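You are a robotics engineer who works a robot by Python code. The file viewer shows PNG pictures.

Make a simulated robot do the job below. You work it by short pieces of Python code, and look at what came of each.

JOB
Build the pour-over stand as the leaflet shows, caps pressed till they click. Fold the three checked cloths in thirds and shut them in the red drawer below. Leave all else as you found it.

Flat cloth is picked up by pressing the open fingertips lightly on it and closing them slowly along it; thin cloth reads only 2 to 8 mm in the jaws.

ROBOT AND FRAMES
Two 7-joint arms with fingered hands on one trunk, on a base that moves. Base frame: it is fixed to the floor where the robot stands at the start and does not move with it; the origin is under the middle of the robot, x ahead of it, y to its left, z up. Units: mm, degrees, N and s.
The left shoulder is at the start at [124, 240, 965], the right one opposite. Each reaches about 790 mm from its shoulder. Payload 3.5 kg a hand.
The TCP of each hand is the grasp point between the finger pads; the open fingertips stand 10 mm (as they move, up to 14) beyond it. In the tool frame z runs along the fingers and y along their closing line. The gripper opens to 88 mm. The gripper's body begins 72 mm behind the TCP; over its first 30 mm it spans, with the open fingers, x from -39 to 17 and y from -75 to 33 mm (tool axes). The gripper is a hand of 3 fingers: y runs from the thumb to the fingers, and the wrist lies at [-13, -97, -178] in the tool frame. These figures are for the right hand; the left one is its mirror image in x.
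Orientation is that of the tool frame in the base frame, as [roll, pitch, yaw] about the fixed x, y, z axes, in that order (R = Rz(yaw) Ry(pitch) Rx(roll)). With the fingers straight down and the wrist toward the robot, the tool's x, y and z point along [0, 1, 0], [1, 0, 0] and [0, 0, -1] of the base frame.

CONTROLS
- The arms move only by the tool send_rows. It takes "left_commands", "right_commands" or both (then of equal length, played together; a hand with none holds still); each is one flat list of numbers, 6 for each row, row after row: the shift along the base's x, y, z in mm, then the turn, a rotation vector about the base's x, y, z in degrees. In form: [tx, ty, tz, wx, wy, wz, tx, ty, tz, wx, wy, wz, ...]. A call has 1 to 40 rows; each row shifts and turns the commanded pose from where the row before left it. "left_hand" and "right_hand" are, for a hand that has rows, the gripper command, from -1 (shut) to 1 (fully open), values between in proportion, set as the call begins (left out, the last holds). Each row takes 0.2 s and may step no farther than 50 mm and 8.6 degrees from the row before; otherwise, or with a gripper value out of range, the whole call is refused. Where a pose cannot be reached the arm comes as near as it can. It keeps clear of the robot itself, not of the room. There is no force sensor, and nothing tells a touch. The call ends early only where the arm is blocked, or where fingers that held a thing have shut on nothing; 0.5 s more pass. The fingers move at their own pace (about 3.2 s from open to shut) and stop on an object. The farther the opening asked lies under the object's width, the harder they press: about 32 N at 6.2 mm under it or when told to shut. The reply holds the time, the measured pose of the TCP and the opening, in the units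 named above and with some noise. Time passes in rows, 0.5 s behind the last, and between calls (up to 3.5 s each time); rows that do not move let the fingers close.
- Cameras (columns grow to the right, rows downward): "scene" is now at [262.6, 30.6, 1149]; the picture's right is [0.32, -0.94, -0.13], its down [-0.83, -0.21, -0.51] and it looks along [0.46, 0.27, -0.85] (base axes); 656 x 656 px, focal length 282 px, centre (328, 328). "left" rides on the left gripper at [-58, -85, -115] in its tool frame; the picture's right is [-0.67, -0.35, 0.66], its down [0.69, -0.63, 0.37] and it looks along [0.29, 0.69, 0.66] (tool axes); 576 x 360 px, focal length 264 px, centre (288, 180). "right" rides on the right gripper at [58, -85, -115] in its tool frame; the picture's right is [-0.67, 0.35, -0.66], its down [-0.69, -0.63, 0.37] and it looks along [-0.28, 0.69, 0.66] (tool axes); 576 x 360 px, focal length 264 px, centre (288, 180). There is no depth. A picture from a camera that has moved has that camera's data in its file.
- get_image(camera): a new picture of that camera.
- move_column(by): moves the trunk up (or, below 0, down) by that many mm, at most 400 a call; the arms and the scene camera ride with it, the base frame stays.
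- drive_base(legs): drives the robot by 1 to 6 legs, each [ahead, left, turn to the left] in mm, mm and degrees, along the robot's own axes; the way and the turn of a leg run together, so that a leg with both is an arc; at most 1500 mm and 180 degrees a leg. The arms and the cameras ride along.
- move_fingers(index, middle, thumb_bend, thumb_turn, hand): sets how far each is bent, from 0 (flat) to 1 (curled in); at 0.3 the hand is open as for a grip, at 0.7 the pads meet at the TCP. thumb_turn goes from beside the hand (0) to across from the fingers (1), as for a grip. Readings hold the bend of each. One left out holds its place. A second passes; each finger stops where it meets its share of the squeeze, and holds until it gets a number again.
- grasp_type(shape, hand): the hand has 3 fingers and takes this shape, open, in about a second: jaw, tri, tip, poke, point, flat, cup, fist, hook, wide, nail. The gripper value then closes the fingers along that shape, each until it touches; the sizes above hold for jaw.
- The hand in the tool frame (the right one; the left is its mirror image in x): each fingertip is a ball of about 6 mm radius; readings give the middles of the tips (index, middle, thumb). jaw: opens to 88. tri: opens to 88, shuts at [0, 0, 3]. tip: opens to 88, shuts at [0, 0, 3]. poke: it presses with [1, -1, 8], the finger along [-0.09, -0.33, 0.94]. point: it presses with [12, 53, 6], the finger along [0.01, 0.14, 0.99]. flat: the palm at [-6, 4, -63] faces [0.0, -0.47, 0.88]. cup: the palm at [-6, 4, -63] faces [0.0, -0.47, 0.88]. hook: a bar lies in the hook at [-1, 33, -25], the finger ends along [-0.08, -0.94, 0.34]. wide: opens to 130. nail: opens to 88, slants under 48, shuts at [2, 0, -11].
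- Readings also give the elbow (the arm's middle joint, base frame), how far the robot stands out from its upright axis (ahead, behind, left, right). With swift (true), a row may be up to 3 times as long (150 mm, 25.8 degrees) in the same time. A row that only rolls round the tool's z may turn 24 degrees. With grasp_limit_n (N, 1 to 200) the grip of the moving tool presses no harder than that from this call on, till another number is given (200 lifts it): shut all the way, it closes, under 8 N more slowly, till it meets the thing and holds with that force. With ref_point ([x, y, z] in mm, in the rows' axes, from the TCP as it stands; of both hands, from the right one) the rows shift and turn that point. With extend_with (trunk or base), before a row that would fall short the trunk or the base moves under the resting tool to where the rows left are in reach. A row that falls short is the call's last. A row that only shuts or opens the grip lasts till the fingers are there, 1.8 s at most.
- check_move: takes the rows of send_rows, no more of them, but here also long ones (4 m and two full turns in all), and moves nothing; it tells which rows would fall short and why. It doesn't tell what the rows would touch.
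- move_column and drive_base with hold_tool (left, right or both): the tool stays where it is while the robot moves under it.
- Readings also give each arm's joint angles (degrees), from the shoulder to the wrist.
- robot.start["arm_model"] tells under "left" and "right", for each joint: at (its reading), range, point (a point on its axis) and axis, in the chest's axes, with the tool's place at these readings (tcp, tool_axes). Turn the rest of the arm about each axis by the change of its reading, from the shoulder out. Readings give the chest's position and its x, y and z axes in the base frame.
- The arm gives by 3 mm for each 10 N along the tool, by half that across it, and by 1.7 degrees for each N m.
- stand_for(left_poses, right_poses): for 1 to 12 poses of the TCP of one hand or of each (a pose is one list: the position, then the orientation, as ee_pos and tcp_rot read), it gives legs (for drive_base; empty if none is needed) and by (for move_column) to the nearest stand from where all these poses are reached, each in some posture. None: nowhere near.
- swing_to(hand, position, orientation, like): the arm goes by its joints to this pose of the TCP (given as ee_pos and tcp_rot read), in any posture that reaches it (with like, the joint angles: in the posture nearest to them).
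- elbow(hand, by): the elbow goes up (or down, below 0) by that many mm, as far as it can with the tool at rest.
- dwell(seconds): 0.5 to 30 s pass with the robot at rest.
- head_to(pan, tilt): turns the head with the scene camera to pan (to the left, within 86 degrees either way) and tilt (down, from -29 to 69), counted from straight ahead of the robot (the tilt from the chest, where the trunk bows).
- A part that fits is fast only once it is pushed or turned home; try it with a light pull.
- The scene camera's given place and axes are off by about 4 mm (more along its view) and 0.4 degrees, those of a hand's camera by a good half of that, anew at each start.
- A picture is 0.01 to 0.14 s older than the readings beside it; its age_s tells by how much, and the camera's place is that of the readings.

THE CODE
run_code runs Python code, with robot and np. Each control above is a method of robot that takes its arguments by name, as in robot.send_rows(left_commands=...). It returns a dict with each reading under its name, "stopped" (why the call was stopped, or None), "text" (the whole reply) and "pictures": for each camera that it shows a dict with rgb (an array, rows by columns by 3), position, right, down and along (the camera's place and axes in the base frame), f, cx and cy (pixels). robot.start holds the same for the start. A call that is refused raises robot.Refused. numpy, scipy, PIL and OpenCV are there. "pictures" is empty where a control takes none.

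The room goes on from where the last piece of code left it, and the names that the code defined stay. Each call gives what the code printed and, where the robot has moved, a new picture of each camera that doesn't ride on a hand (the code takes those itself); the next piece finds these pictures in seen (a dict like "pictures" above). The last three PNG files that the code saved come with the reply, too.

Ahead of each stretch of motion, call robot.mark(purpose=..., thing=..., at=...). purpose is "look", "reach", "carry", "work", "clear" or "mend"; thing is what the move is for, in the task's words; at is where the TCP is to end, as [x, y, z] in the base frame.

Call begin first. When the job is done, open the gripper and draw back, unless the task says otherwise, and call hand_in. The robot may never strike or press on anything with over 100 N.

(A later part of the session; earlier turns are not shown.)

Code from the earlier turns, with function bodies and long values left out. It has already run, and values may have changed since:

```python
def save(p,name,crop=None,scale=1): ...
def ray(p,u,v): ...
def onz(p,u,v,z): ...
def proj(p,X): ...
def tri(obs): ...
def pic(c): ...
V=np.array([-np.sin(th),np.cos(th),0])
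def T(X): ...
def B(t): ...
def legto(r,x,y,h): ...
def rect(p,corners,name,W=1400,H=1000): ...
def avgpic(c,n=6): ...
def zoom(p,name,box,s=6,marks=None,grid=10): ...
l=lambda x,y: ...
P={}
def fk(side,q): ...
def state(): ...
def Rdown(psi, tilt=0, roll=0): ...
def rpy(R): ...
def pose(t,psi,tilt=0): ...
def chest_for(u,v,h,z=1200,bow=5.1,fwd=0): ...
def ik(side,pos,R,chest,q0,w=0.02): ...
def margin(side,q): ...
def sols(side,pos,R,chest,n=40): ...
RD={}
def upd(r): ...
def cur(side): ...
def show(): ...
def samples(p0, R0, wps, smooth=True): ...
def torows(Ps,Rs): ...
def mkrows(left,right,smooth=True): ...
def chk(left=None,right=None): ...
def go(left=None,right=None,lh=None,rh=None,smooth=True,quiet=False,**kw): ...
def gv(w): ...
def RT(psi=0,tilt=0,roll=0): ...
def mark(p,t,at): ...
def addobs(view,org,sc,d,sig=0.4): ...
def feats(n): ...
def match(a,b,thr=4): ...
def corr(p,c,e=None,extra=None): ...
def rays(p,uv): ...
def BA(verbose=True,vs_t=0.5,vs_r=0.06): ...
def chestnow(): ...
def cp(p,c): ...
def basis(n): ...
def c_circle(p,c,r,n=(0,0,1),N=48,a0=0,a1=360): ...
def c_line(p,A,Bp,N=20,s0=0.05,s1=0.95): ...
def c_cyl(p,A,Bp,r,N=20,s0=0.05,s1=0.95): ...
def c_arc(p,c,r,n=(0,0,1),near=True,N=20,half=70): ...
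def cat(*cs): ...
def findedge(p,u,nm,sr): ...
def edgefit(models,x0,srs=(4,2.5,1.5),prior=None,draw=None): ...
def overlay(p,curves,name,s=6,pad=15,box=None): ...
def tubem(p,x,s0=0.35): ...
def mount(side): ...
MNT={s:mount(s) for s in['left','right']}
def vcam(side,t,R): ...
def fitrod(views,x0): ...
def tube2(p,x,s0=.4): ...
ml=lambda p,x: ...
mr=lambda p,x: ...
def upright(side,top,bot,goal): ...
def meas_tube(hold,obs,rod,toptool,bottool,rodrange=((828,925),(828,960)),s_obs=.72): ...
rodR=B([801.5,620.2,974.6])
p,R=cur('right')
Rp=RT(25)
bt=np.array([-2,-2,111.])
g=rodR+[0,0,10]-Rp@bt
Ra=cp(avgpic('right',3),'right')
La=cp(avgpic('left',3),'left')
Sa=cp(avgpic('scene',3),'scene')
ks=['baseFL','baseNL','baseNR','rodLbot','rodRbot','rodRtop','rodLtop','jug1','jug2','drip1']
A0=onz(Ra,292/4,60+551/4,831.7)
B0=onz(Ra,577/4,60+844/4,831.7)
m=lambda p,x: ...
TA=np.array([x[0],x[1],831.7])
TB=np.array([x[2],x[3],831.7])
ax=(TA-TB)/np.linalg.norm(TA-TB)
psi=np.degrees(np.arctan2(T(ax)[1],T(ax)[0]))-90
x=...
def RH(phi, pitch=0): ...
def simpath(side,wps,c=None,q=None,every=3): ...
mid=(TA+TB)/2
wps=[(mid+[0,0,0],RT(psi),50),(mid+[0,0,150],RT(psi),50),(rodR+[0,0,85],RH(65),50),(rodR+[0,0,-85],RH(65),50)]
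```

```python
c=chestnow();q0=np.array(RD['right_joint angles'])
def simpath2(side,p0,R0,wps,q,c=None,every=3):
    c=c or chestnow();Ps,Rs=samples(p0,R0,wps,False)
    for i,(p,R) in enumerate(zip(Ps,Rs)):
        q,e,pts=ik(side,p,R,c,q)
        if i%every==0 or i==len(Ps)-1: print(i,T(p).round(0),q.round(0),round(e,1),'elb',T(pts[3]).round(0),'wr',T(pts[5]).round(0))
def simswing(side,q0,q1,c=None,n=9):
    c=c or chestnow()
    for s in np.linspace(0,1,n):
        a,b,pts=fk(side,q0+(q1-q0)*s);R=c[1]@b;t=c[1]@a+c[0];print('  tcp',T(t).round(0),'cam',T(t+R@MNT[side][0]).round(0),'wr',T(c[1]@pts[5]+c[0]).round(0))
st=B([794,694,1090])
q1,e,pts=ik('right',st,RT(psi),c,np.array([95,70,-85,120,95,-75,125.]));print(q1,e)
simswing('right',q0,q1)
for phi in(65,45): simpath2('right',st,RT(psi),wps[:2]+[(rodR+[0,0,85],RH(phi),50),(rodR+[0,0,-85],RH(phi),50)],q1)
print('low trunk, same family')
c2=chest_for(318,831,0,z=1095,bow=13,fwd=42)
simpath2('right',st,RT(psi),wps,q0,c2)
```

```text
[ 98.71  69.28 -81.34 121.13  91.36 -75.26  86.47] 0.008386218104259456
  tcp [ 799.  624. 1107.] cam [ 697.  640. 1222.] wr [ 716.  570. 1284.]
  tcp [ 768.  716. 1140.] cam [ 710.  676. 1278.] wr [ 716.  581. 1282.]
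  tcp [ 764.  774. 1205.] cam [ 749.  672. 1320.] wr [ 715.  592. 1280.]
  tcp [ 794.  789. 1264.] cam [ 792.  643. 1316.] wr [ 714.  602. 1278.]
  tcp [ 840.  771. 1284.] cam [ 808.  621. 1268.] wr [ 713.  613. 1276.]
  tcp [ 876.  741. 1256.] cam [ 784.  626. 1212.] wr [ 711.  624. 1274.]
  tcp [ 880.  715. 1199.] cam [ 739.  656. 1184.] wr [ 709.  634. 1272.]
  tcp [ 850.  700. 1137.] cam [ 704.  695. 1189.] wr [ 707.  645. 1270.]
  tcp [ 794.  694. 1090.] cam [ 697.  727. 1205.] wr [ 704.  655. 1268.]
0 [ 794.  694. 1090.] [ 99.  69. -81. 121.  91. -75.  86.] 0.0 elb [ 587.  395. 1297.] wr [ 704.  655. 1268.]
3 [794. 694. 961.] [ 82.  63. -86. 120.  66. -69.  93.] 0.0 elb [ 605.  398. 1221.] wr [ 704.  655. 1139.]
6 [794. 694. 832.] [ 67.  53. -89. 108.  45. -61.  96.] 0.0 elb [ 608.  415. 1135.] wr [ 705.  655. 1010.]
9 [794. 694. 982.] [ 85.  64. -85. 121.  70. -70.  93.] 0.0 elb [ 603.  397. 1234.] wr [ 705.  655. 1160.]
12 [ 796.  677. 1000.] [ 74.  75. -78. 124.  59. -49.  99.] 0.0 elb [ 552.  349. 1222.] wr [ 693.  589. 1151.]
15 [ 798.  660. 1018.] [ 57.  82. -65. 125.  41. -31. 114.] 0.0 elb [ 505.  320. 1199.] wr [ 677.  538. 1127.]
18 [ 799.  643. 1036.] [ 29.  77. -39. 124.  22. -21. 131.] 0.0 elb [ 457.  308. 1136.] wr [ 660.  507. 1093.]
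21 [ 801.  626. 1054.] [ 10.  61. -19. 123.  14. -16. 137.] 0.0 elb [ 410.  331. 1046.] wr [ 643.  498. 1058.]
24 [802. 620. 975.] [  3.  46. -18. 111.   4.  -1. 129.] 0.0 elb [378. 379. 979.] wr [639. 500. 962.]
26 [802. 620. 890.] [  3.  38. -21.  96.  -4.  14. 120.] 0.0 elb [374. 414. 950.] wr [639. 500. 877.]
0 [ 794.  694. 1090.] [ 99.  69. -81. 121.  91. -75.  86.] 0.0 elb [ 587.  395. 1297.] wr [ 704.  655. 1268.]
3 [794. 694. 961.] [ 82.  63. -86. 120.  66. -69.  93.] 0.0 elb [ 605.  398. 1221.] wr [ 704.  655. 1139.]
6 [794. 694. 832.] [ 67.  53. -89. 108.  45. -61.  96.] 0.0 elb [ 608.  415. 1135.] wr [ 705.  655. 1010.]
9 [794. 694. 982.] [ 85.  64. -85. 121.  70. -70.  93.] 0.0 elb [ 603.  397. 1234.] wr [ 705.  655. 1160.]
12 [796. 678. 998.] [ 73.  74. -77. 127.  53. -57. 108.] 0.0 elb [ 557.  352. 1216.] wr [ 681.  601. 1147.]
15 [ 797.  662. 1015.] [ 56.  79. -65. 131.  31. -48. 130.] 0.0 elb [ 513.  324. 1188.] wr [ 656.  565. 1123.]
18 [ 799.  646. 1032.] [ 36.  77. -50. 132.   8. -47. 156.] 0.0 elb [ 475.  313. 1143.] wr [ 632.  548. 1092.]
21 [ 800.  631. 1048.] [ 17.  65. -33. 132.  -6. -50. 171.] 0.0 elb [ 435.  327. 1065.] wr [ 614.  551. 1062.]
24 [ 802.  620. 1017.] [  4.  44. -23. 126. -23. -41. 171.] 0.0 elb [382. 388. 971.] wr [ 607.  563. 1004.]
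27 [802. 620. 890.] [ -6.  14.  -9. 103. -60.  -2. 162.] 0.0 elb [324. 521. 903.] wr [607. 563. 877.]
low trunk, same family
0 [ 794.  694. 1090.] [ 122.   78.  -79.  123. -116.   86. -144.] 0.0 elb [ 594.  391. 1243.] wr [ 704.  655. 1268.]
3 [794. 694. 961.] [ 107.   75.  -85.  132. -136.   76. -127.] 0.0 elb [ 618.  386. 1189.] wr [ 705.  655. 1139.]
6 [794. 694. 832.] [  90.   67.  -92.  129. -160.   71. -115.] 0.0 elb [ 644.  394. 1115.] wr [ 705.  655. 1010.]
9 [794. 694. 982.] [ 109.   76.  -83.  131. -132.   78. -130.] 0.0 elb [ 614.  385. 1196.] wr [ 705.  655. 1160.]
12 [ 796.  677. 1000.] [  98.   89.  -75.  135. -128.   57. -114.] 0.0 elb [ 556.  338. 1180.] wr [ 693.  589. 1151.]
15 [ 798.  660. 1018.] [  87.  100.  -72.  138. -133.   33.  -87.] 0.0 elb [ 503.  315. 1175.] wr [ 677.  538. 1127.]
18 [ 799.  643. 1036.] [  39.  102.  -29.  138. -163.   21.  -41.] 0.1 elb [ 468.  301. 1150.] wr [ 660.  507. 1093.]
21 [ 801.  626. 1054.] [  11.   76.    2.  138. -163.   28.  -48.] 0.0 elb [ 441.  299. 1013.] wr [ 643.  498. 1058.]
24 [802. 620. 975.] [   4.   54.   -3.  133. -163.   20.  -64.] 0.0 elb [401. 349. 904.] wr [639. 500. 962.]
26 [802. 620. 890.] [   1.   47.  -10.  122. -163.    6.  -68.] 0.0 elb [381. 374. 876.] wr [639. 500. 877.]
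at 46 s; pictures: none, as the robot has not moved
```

```python
for phi in(90,105):
    print('B family',phi);simpath2('right',st,RT(psi),wps[:2]+[(rodR+[0,0,85],RH(phi),50),(rodR+[0,0,-85],RH(phi),50)],q1,every=2)
print('A family low');simpath2('right',st,RT(psi),wps[:2]+[(rodR+[0,0,85],RH(95),50),(rodR+[0,0,-85],RH(95),50)],q0,c2,every=2)
```

```text
B family 90
0 [ 794.  694. 1090.] [ 99.  69. -81. 121.  91. -75.  86.] 0.0 elb [ 587.  395. 1297.] wr [ 704.  655. 1268.]
2 [ 794.  694. 1004.] [ 88.  65. -84. 122.  74. -71.  92.] 0.0 elb [ 600.  396. 1249.] wr [ 704.  655. 1182.]
4 [794. 694. 918.] [ 77.  60. -87. 117.  59. -67.  95.] 0.0 elb [ 608.  402. 1193.] wr [ 704.  655. 1096.]
6 [794. 694. 832.] [ 67.  53. -89. 108.  45. -61.  96.] 0.0 elb [ 608.  415. 1135.] wr [ 705.  655. 1010.]
8 [794. 694. 932.] [ 79.  61. -87. 118.  61. -67.  94.] 0.0 elb [ 607.  401. 1202.] wr [ 705.  655. 1110.]
10 [795. 687. 988.] [ 82.  69. -83. 121.  70. -61.  90.] 0.0 elb [ 585.  377. 1232.] wr [ 707.  627. 1161.]
12 [ 796.  675. 1001.] [ 76.  76. -79. 120.  71. -42.  83.] 0.0 elb [ 551.  349. 1230.] wr [ 712.  575. 1156.]
14 [ 797.  663. 1014.] [ 72.  82. -79. 118.  80. -23.  71.] 0.0 elb [ 525.  331. 1229.] wr [ 714.  529. 1142.]
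16 [ 798.  651. 1027.] [ 54.  82. -62. 114. 113. -16.  38.] 0.0 elb [ 498.  317. 1194.] wr [ 714.  491. 1120.]
18 [ 800.  639. 1040.] [ 31.  74. -36. 110. 136. -23.  21.] 0.0 elb [ 468.  314. 1127.] wr [ 711.  463. 1092.]
20 [ 801.  626. 1053.] [ 20.  65. -22. 106. 147. -29.  16.] 0.0 elb [ 446.  328. 1070.] wr [ 707.  447. 1062.]
22 [ 802.  620. 1017.] [ 14.  54. -18. 100. 152. -35.  10.] 0.0 elb [ 431.  354. 1019.] wr [ 705.  442. 1004.]
24 [802. 620. 932.] [ 13.  43. -18.  87. 154. -46.   1.] 0.0 elb [427. 393. 976.] wr [705. 442. 919.]
25 [802. 620. 890.] [ 13.  38. -17.  78. 156. -52.  -4.] 0.0 elb [431. 414. 960.] wr [705. 442. 877.]
B family 105
0 [ 794.  694. 1090.] [ 99.  69. -81. 121.  91. -75.  86.] 0.0 elb [ 587.  395. 1297.] wr [ 704.  655. 1268.]
2 [ 794.  694. 1004.] [ 88.  65. -84. 122.  74. -71.  92.] 0.0 elb [ 600.  396. 1249.] wr [ 704.  655. 1182.]
4 [794. 694. 918.] [ 77.  60. -87. 117.  59. -67.  95.] 0.0 elb [ 608.  402. 1193.] wr [ 704.  655. 1096.]
6 [794. 694. 832.] [ 67.  53. -89. 108.  45. -61.  96.] 0.0 elb [ 608.  415. 1135.] wr [ 705.  655. 1010.]
8 [794. 694. 932.] [ 79.  61. -87. 118.  61. -67.  94.] 0.0 elb [ 607.  401. 1202.] wr [ 705.  655. 1110.]
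10 [795. 687. 988.] [ 82.  69. -83. 120.  72. -60.  87.] 0.0 elb [ 586.  378. 1234.] wr [ 711.  626. 1163.]
12 [ 796.  675. 1001.] [ 78.  76. -80. 117.  81. -41.  72.] 0.0 elb [ 555.  351. 1232.] wr [ 724.  572. 1160.]
14 [ 797.  663. 1014.] [ 69.  79. -73. 113. 106. -30.  46.] 0.0 elb [ 531.  334. 1218.] wr [ 735.  523. 1147.]
16 [ 798.  651. 1027.] [ 51.  78. -55. 106. 135. -33.  22.] 0.0 elb [ 510.  324. 1175.] wr [ 744.  482. 1125.]
18 [ 800.  639. 1040.] [ 39.  73. -41. 100. 154. -41.  12.] 0.0 elb [ 495.  324. 1132.] wr [ 750.  450. 1096.]
20 [ 801.  626. 1053.] [ 29.  64. -28.  94. 163. -51.  14.] 0.0 elb [ 482.  337. 1080.] wr [ 754.  429. 1064.]
22 [ 802.  620. 1017.] [ 24.  53. -21.  86. 163. -60.  14.] 0.0 elb [ 474.  365. 1028.] wr [ 754.  423. 1004.]
24 [802. 620. 932.] [ 23.  43. -22.  72. 163. -70.   7.] 0.0 elb [477. 400. 991.] wr [754. 423. 919.]
25 [802. 620. 890.] [ 24.  38. -21.  62. 163. -76.   4.] 0.0 elb [484. 423. 976.] wr [754. 423. 877.]
A family low
0 [ 794.  694. 1090.] [ 122.   78.  -79.  123. -116.   86. -144.] 0.0 elb [ 594.  391. 1243.] wr [ 704.  655. 1268.]
2 [ 794.  694. 1004.] [ 112.   76.  -83.  130. -128.   78. -133.] 0.0 elb [ 609.  386. 1209.] wr [ 704.  655. 1182.]
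4 [794. 694. 918.] [ 102.   73.  -88.  132. -144.   74. -123.] 0.0 elb [ 628.  387. 1167.] wr [ 705.  655. 1096.]
6 [794. 694. 832.] [  90.   67.  -92.  129. -160.   71. -115.] 0.0 elb [ 644.  394. 1115.] wr [ 705.  655. 1010.]
8 [794. 694. 932.] [ 103.   73.  -86.  132. -142.   75. -124.] 0.0 elb [ 625.  386. 1173.] wr [ 705.  655. 1110.]
10 [795. 687. 988.] [ 105.   81.  -79.  131. -126.   69. -129.] 0.0 elb [ 594.  365. 1189.] wr [ 709.  627. 1162.]
12 [ 796.  675. 1001.] [  98.   89.  -75.  130. -112.   52. -128.] 0.0 elb [ 555.  337. 1179.] wr [ 716.  574. 1158.]
14 [ 797.  663. 1014.] [  90.   96.  -73.  127.  -91.   35. -134.] 0.0 elb [ 523.  321. 1174.] wr [ 721.  527. 1144.]
16 [ 798.  651. 1027.] [  78.  100.  -65.  124.  -57.   24. -155.] 0.0 elb [ 501.  312. 1165.] wr [ 724.  487. 1121.]
18 [ 800.  639. 1040.] [  40.   95.  -28.  120.  -37.   25. -171.] 0.0 elb [ 485.  300. 1116.] wr [ 724.  458. 1093.]
20 [ 801.  626. 1053.] [  23.   83.   -9.  117.  -36.   29. -171.] 0.0 elb [ 472.  299. 1047.] wr [ 722.  439. 1062.]
22 [ 802.  620. 1017.] [  17.   68.   -5.  115.  -45.   34. -171.] 0.0 elb [461. 317. 972.] wr [ 721.  435. 1004.]
24 [802. 620. 932.] [  14.   33.   10.  108.  -89.   65. -171.] 0.7 elb [445. 425. 837.] wr [720. 435. 920.]
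25 [802. 620. 890.] [  12.   33.    8.  107.  -90.   62. -171.] 16.6 elb [431. 427. 833.] wr [712. 442. 892.]
at 46 s; pictures: none, as the robot has not moved
```

```python
Rg=RT(psi);gc=mid+ax*8;g=np.array([gc[0],gc[1],832.3])+Rg[:,0]*1
mark("mend","fallen brass tube",g)
r=upd(robot.swing_to(hand='right',position=[float(x) for x in g+[0,0,230]],orientation=[float(x) for x in rpy(Rg)],like=[95,68,-82,121,86,-74,88]))
show()
chk(right=[(g,Rg,50),(g+[0,0,150]+ax*10,Rg,50),(rodR+[0,0,85],RH(82),50),(rodR+[0,0,-82],RH(82),50)])
go(right=[(g+[0,0,40],Rg,30)],rh=gv(38))
Ra=cp(avgpic('right',3),'right');p,R=cur('right')
zoom(Ra,'a.png',(80,100,380,360),4,marks=c_cyl(Ra,TA,TB,8.82)[0]);print(RD['right_fingertips'])
```

```text
left T [ 853.7   955.58 1044.4 ] rpy [-179.8    0.2   43.7] grip 87.6 q [ 74.  57. -56.  95. 111. -72.  12.] elbow [ 614. 1250. 1189.]
right T [ 792.37  702.18 1062.2 ] rpy [-179.9    0.   119. ] grip 0.0 q [ 95.  68. -81. 123.  86. -76.  90.] elbow [ 594.  399. 1282.]
t 50.4 base [317.77 830.8 ] 13.0 chest [121.5, 881.6, 1199.5]
25 every row is in reach
right fingertips at the last pose, as now bent (base frame): [[639.0, 789.0, 898.0], [641.0, 789.0, 882.0], [634.0, 787.0, 890.0]]
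left T [ 853.6  955.6 1044.3] rpy [-179.8    0.2   43.7] grip 87.6 q [ 73.  57. -56.  95. 111. -72.  11.] elbow [ 614. 1250. 1189.]
right T [791.1  702.48 872.5 ] rpy [-179.9    0.   119. ] grip 38.4 q [ 71.  56. -88. 114.  51. -66.  97.] elbow [ 610.  412. 1161.]
t 52.5 base [317.77 830.8 ] 13.0 chest [121.3, 881.6, 1200.5]
[[4.8, 24.7, 3.6], [-10.5, 25.1, 3.0], [0.1, -25.8, 1.6]]
at 53 s; pictures: scene, a.png
```

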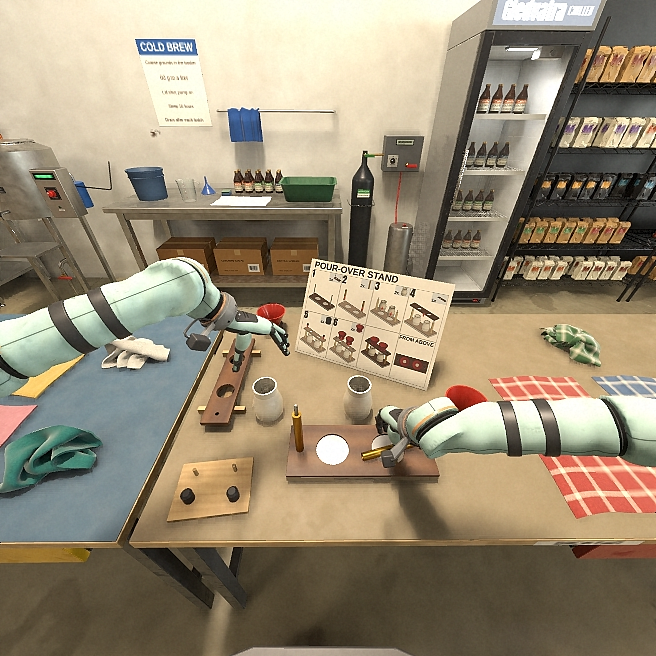

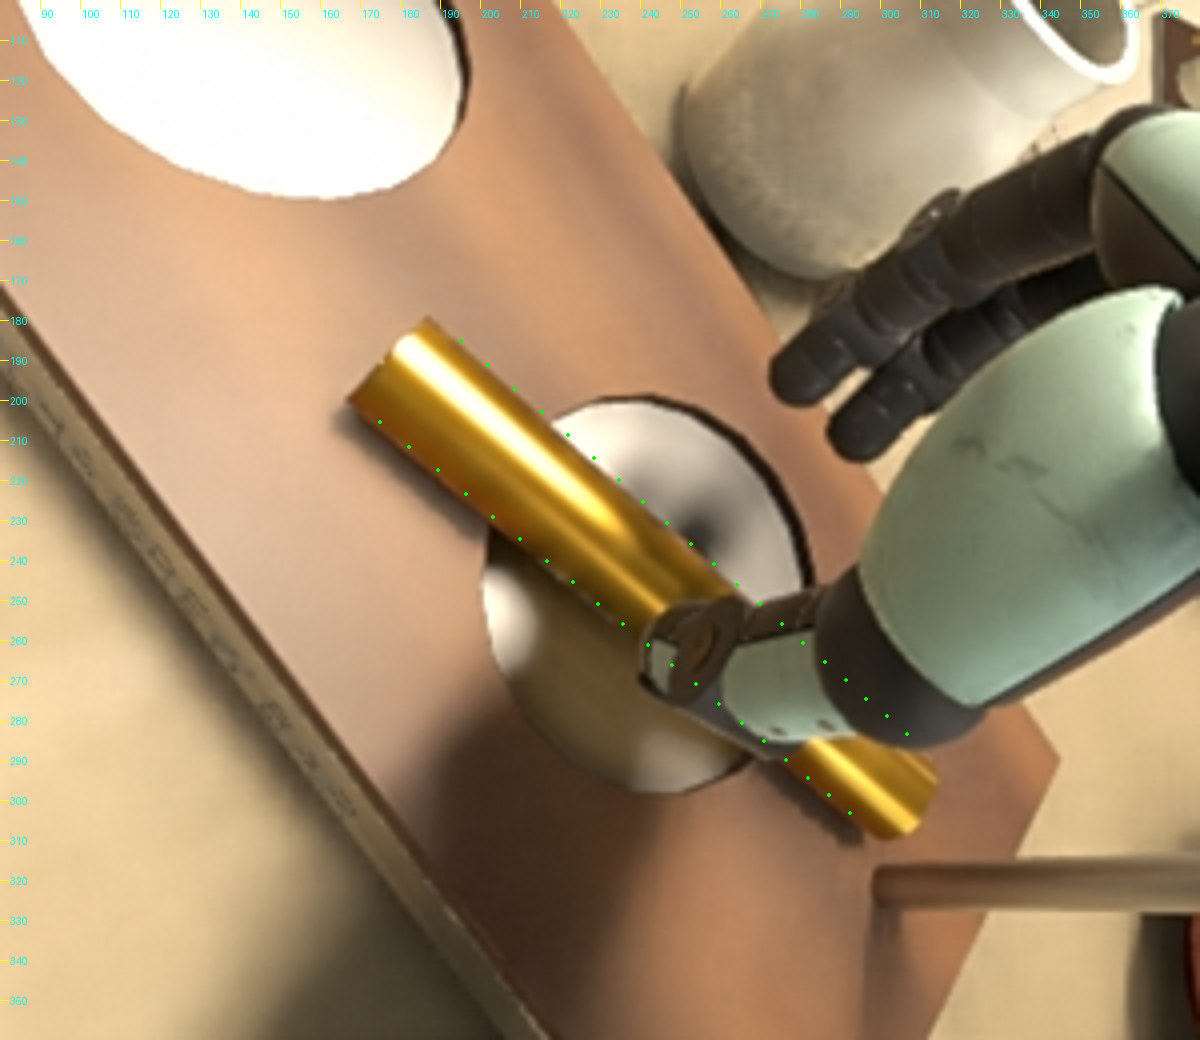

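```python
g[2]=831.8
go(right=[(g+[0,0,10],Rg,15),(g,Rg,5)],quiet=True)
go(right=[('wait',5)],rh=gv(11),grasp_limit_n=200,smooth=False)
print(RD['right_fingertips'],RD['right_bend'])
Ra=cp(avgpic('right',3),'right');La=cp(avgpic('left',3),'left')
zoom(Ra,'a.png',(130,110,380,340),4,marks=c_cyl(Ra,TA,TB,8.82)[0]);zoom(La,'b.png',(370,20,490,130),8,marks=c_cyl(La,TA,TB,8.82)[0])
```

```text
left T [ 853.77  955.87 1044.4 ] rpy [-179.8    0.2   43.7] grip 87.6 q [ 73.  57. -56.  95. 111. -72.  11.] elbow [ 614. 1250. 1189.]
right T [792.05 702.56 832.  ] rpy [180.   0. 119.] grip 12.7 q [ 66.  52. -88. 109.  45. -63.  97.] elbow [ 608.  419. 1132.]
t 56.3 base [317.77 830.8 ] 13.0 chest [121.4, 881.8, 1200.5]
[[5.7, 10.0, 3.7], [-9.1, 10.7, 2.5], [-0.6, -14.5, 2.0]] [0.67, 0.65, 0.62, 1.0]
at 56 s; pictures: scene, a.png, b.png
```

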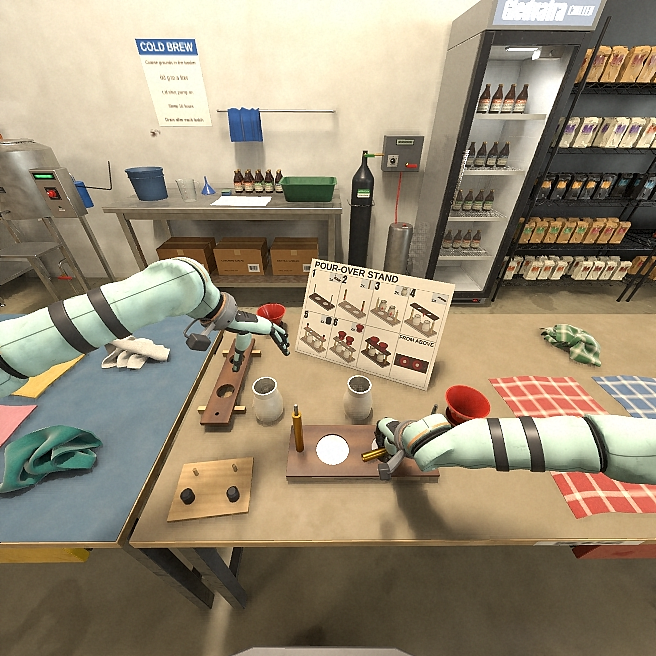

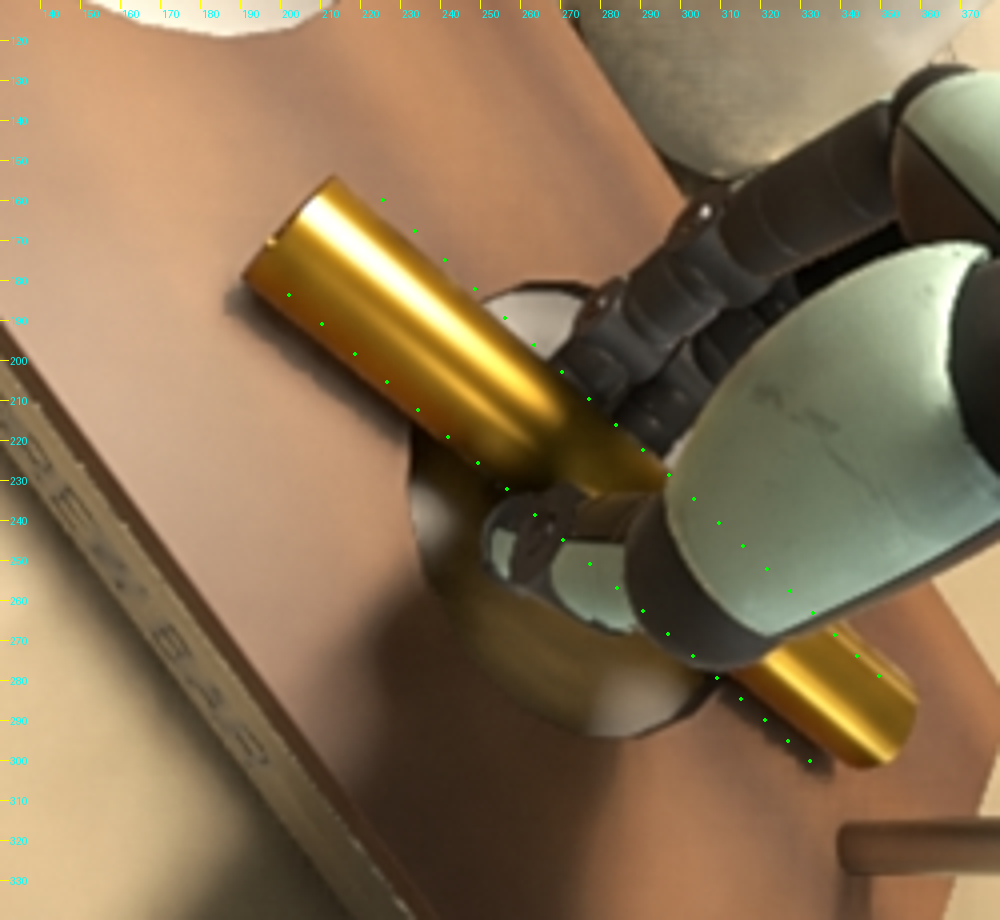

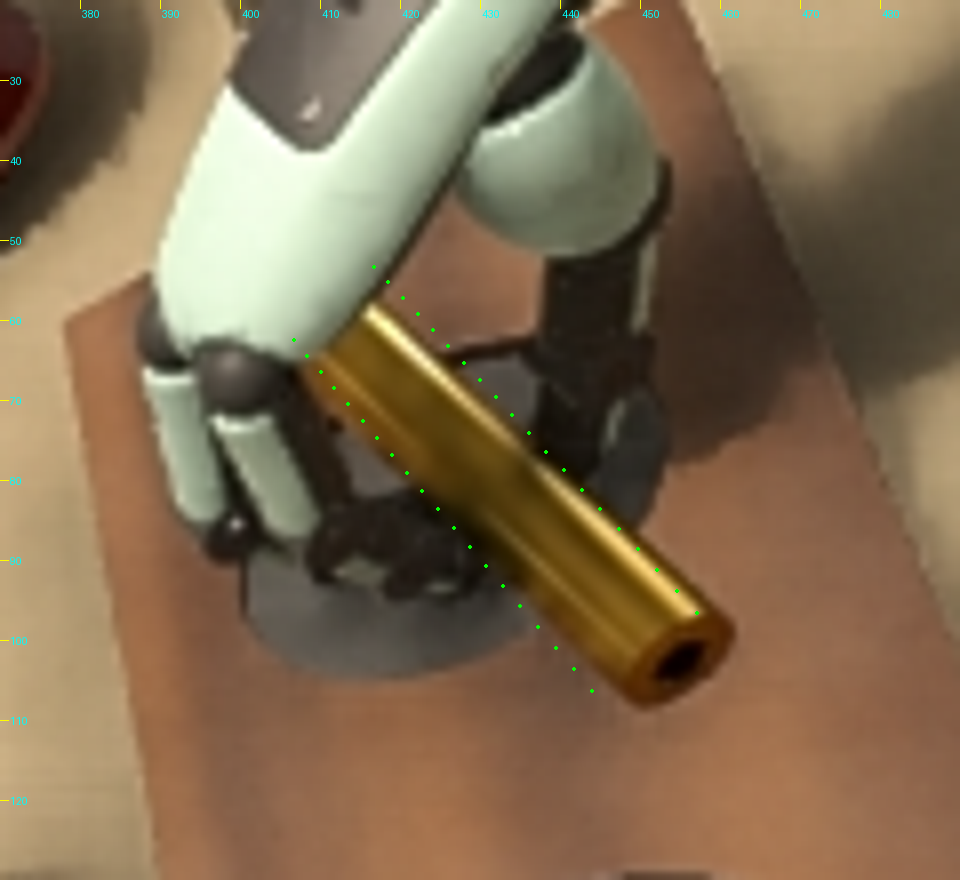

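```python
p,R=cur('right')
mark("mend","fallen brass tube",p+[0,0,40])
go(right=[(p+[0,0,40]+ax*6,R,7)])
print(RD['right_fingertips'],RD['right_bend'])
Ra=cp(avgpic('right',3),'right');La=cp(avgpic('left',3),'left');p,R=cur('right')
zoom(Ra,'a.png',(130,110,380,340),4);zoom(La,'b.png',(360,0,480,120),8)
```

```text
left T [ 853.62  955.7  1044.5 ] rpy [-179.8    0.2   43.7] grip 87.6 q [ 74.  57. -56.  95. 111. -72.  12.] elbow [ 614. 1250. 1189.]
right T [790.5  708.26 872.6 ] rpy [180.   0. 119.] grip 14.0 q [ 71.  55. -88. 114.  51. -67.  98.] elbow [ 613.  416. 1159.]
t 58.4 base [317.77 830.8 ] 13.0 chest [121.6, 881.7, 1199.5]
[[5.0, 8.3, 2.8], [-9.1, 10.7, 2.5], [-0.3, -14.2, 1.7]] [0.68, 0.66, 0.62, 1.0]
at 58 s; pictures: scene, a.png, b.png
```

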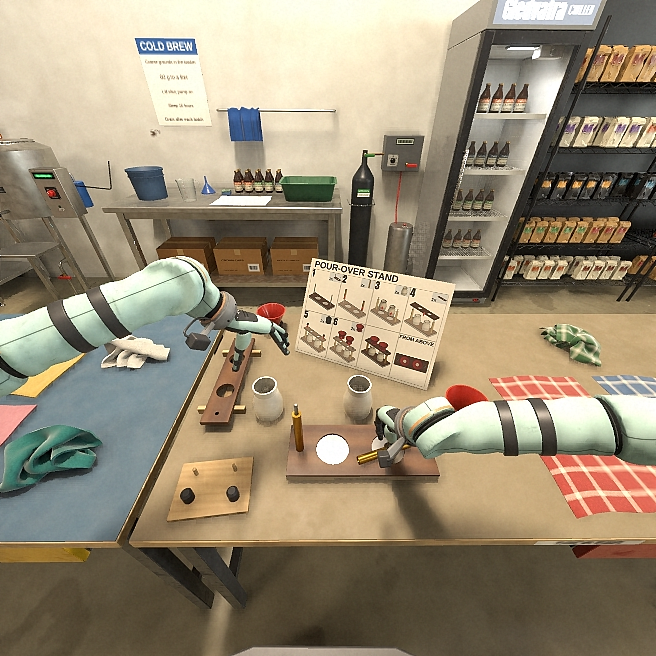

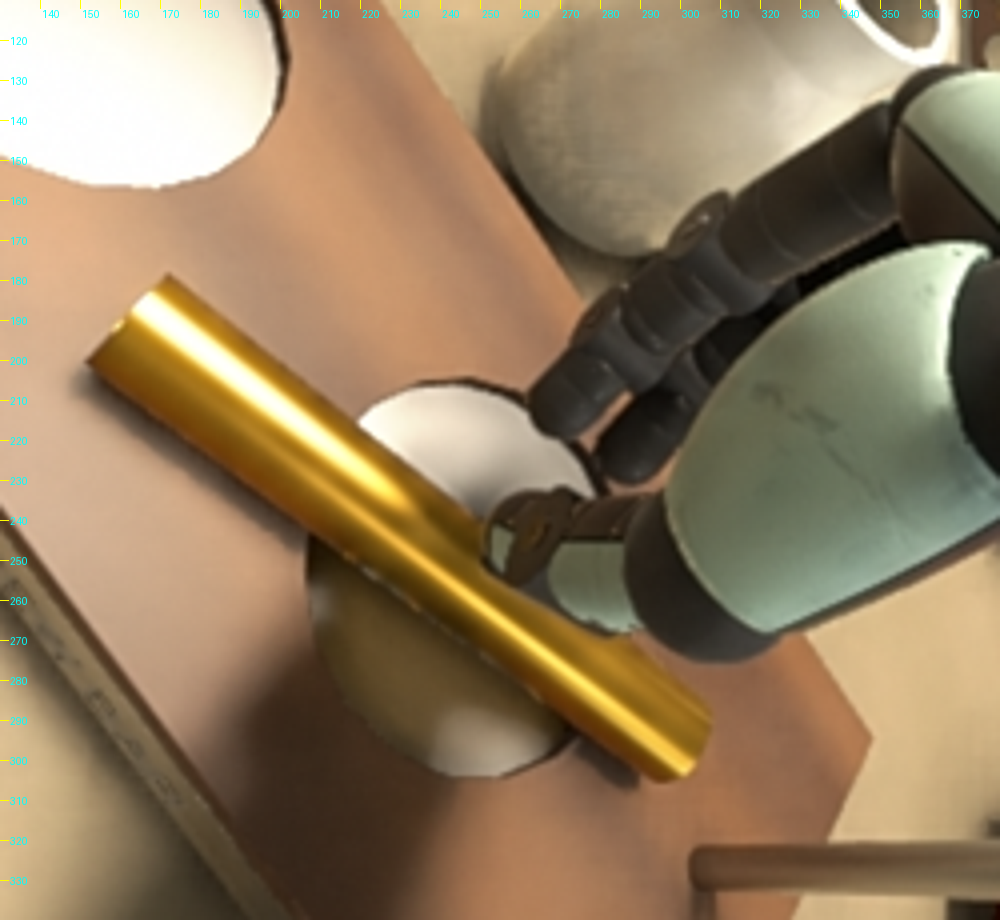

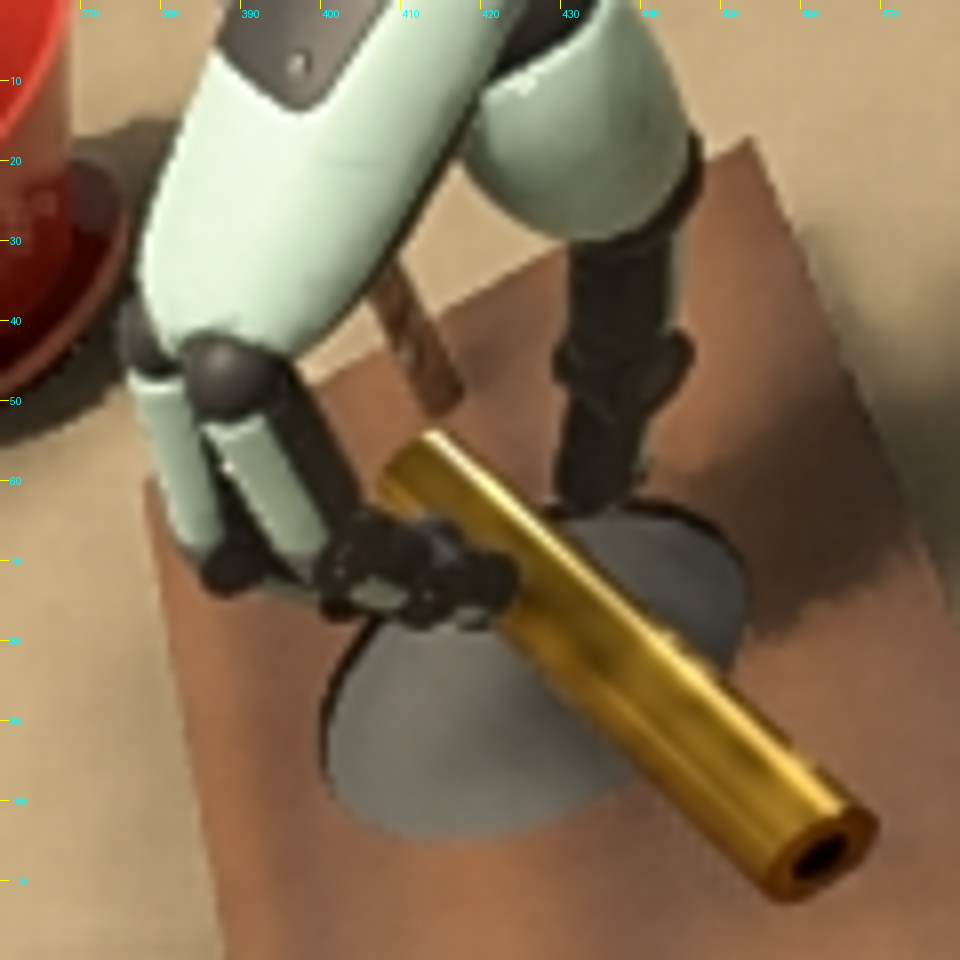

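```python
A0=onz(Ra,130+126/4,110+318/4,831.7);B0=onz(Ra,130+690/4,110+745/4,831.7);print(T(A0),T(B0),np.linalg.norm(A0-B0))
X,e=tri([(La,360+822/8,856/8),(Ra,130+126/4,110+320/4)]);print('end',T(X),e)
mR=lambda p,x:c_cyl(p,[x[0],x[1],x[4]],[x[2],x[3],x[4]],8.82,24,.03,.5)
mL=lambda p,x:cat(c_cyl(p,[x[0],x[1],x[4]],[x[2],x[3],x[4]],8.82,24,.03,.45),c_cyl(p,[x[0],x[1],x[4]],[x[2],x[3],x[4]],8.82,8,.85,.97))
x=edgefit([(Ra,mR),(La,mL)],[*A0[:2],*B0[:2],831.7],srs=(2.5,1.5),prior=lambda x:[((x[:2]-A0[:2])@V[:2])/.3,((x[2:4]-B0[:2])@V[:2])/.3]);print(T([x[0],x[1],x[4]]),T([x[2],x[3],x[4]]),edgefit.med)
tips=[p+R@np.array(t) for t in RD['right_fingertips']]
def c_ball(p,c,r): return c_circle(p,c,r,np.array(p['position'])-c,16)
overlay(Ra,[mR(Ra,x)]+[c_ball(Ra,t,6) for t in tips],'a.png',8);overlay(La,[mL(La,x)]+[c_ball(La,t,6) for t in tips],'b.png',10)
```

```text
[767.9  763.41 831.7 ] [810.03 641.77 831.7 ] 128.73069763563015
end [767.96 762.9  832.12] [[0.4, 0.1], [0.8, -0.1]]
[768.52 763.41 831.52] [808.18 641.77 831.52] 0.27884699962880505
at 58 s; pictures: a.png, b.png
```

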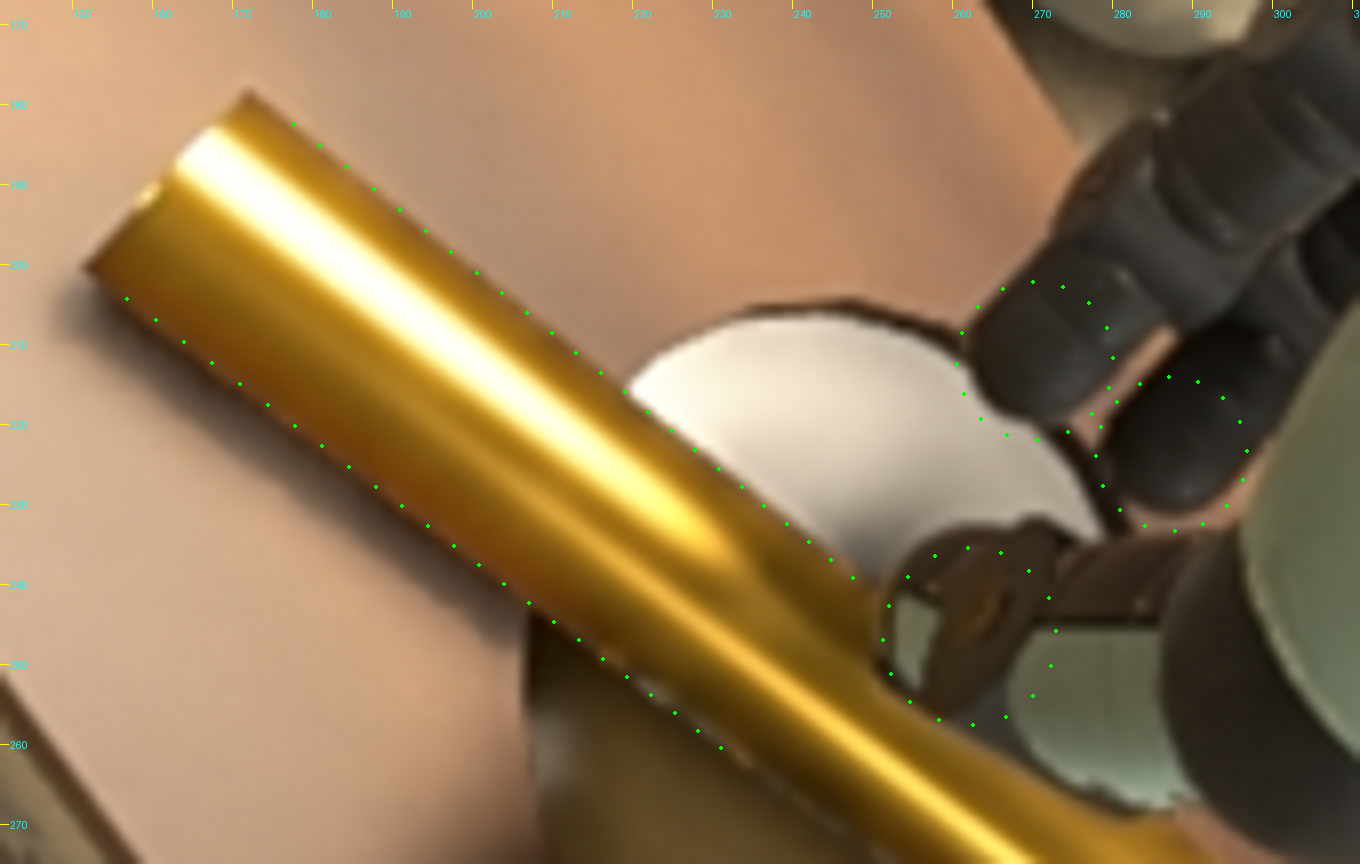

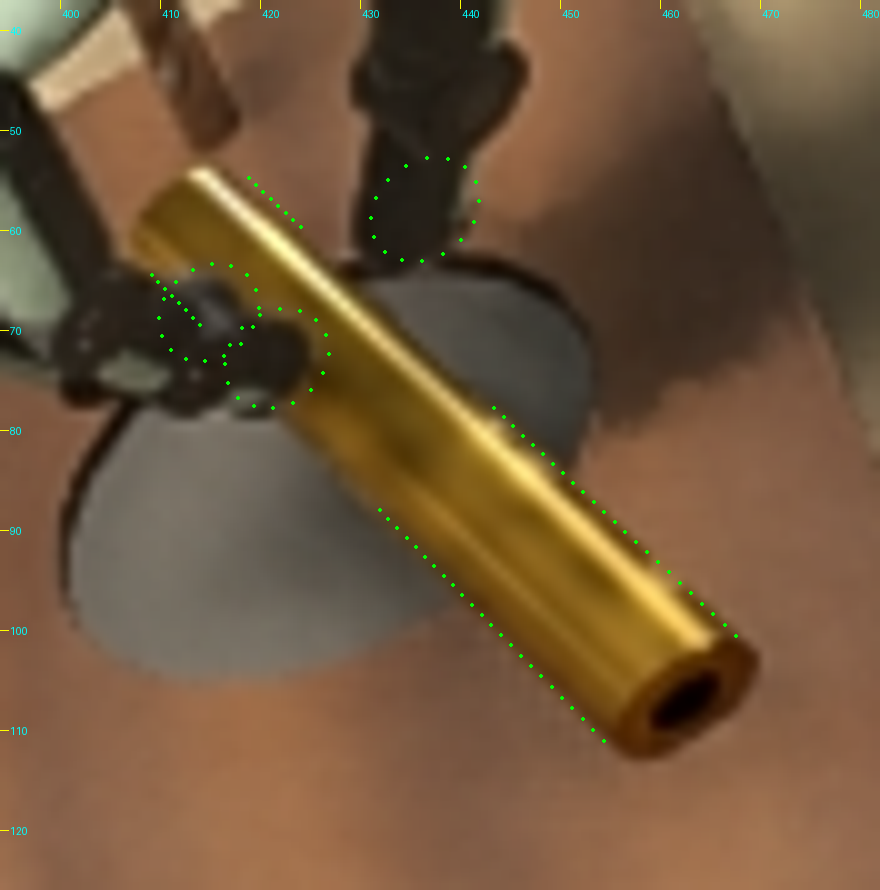

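```python
TA=B([768.3,763.2,831.7]);TB=B([808.0,643.6,831.7]);ax=(TA-TB)/np.linalg.norm(TA-TB);psi=np.degrees(np.arctan2(T(ax)[1],T(ax)[0]))-90;mid=(TA+TB)/2
Rg=RT(psi);g=mid-Rg@np.array([-2,-1,1.5])
mark("mend","fallen brass tube",g)
go(right=[(g+[0,0,22],Rg,6),('wait',1),(g,Rg,7)],rh=gv(34),quiet=True)
go(right=[('wait',4)],rh=-1,grasp_limit_n=28,smooth=False)
print(RD['right_fingertips'],RD['right_bend'])
Ra=cp(avgpic('right',3),'right');La=cp(avgpic('left',3),'left');p,R=cur('right')
tips=[p+R@np.array(t) for t in RD['right_fingertips']]
overlay(Ra,[c_cyl(Ra,TA,TB,8.82)]+[c_ball(Ra,t,6) for t in tips],'a.png',6);overlay(La,[c_cyl(La,TA,TB,8.82)]+[c_ball(La,t,6) for t in tips],'b.png',10)
```

```text
left T [ 853.72  955.67 1044.4 ] rpy [-179.8    0.2   43.7] grip 87.6 q [ 74.  57. -56.  95. 111. -72.  12.] elbow [ 614. 1250. 1189.]
right T [788.51 705.44 833.  ] rpy [179.7   0.2 121.4] grip 8.1 q [ 66.  53. -88. 110.  44. -62.  95.] elbow [ 606.  417. 1132.]
t 62.8 base [317.77 830.8 ] 13.0 chest [121.6, 881.7, 1199.5]
[[6.2, 9.2, 3.1], [-10.6, 8.7, 4.7], [-0.4, -12.8, 2.7]] [0.67, 0.67, 0.63, 1.0]
at 63 s; pictures: scene, a.png, b.png
```

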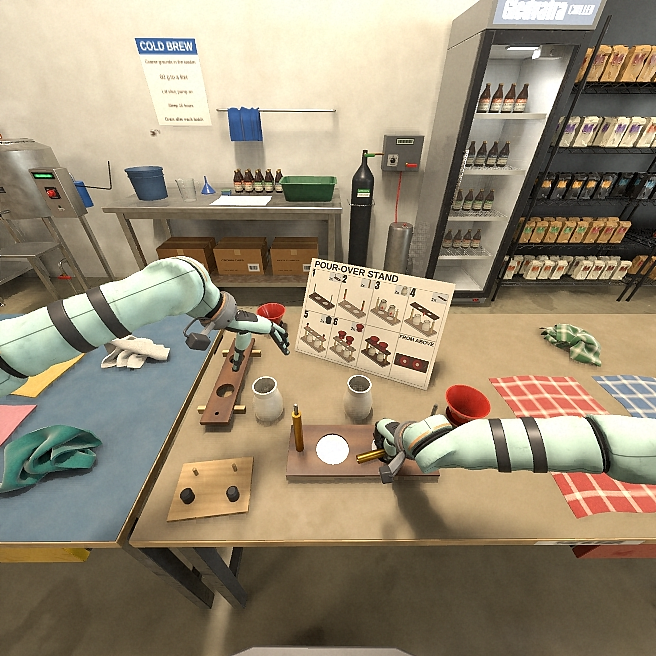

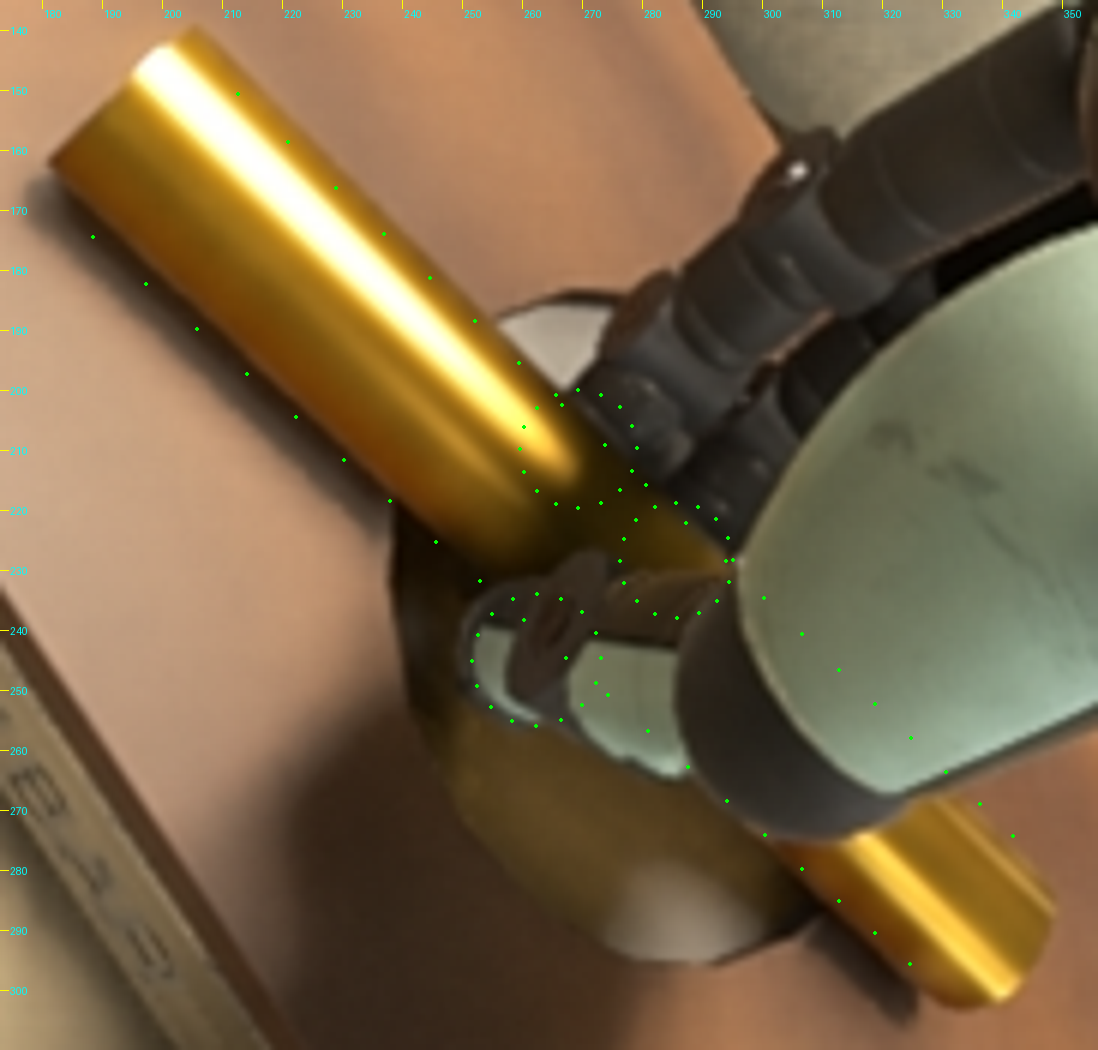

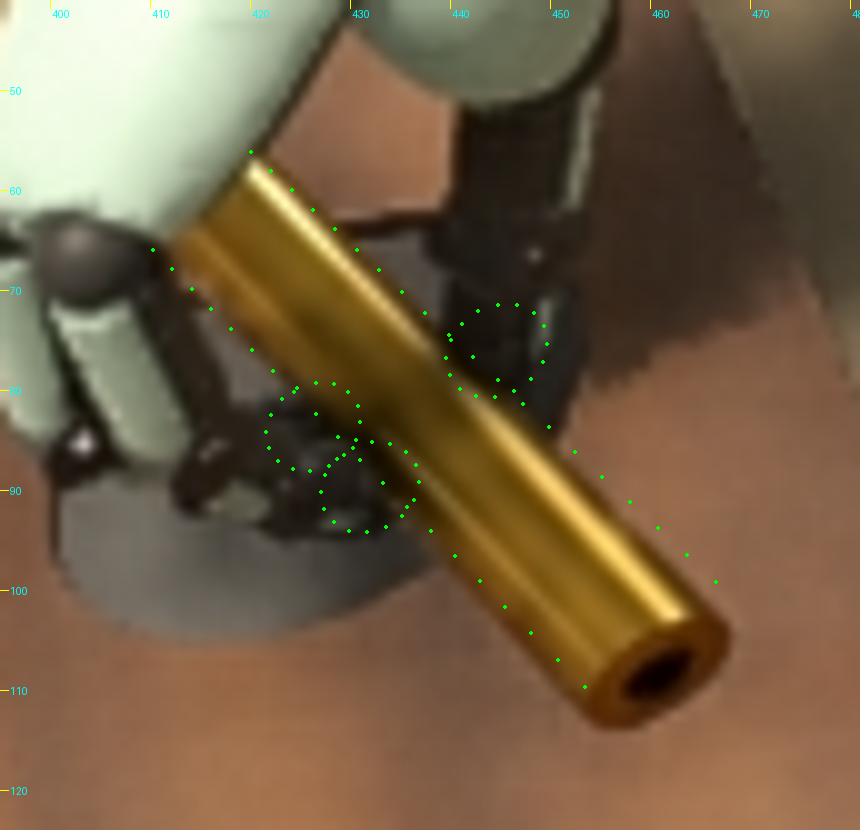

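```python
p,R=cur('right')
go(right=[(p+[0,0,25],R,6)])
print(RD['right_fingertips'],RD['right_bend'])
Ra=cp(avgpic('right',3),'right');La=cp(avgpic('left',3),'left');p2,R=cur('right');d=p2-p
tips=[p2+R@np.array(t) for t in RD['right_fingertips']]
overlay(Ra,[c_cyl(Ra,TA+d,TB+d,8.82)]+[c_ball(Ra,t,6) for t in tips],'a.png',6);overlay(La,[c_cyl(La,TA+d,TB+d,8.82)]+[c_ball(La,t,6) for t in tips],'b.png',10)
```

```text
left T [ 853.82  955.65 1044.4 ] rpy [-179.8    0.2   43.7] grip 87.6 q [ 74.  57. -56.  95. 111. -72.  12.] elbow [ 614. 1250. 1189.]
right T [788.55 705.64 857.9 ] rpy [179.7   0.1 121.5] grip 7.8 q [ 69.  55. -87. 113.  48. -64.  95.] elbow [ 607.  413. 1148.]
t 64.5 base [317.77 830.8 ] 13.0 chest [121.8, 881.7, 1199.5]
[[6.2, 9.2, 3.1], [-10.5, 10.3, 4.2], [-0.8, -13.5, 2.4]] [0.67, 0.67, 0.63, 1.0]
at 64 s; pictures: scene, a.png, b.png
```

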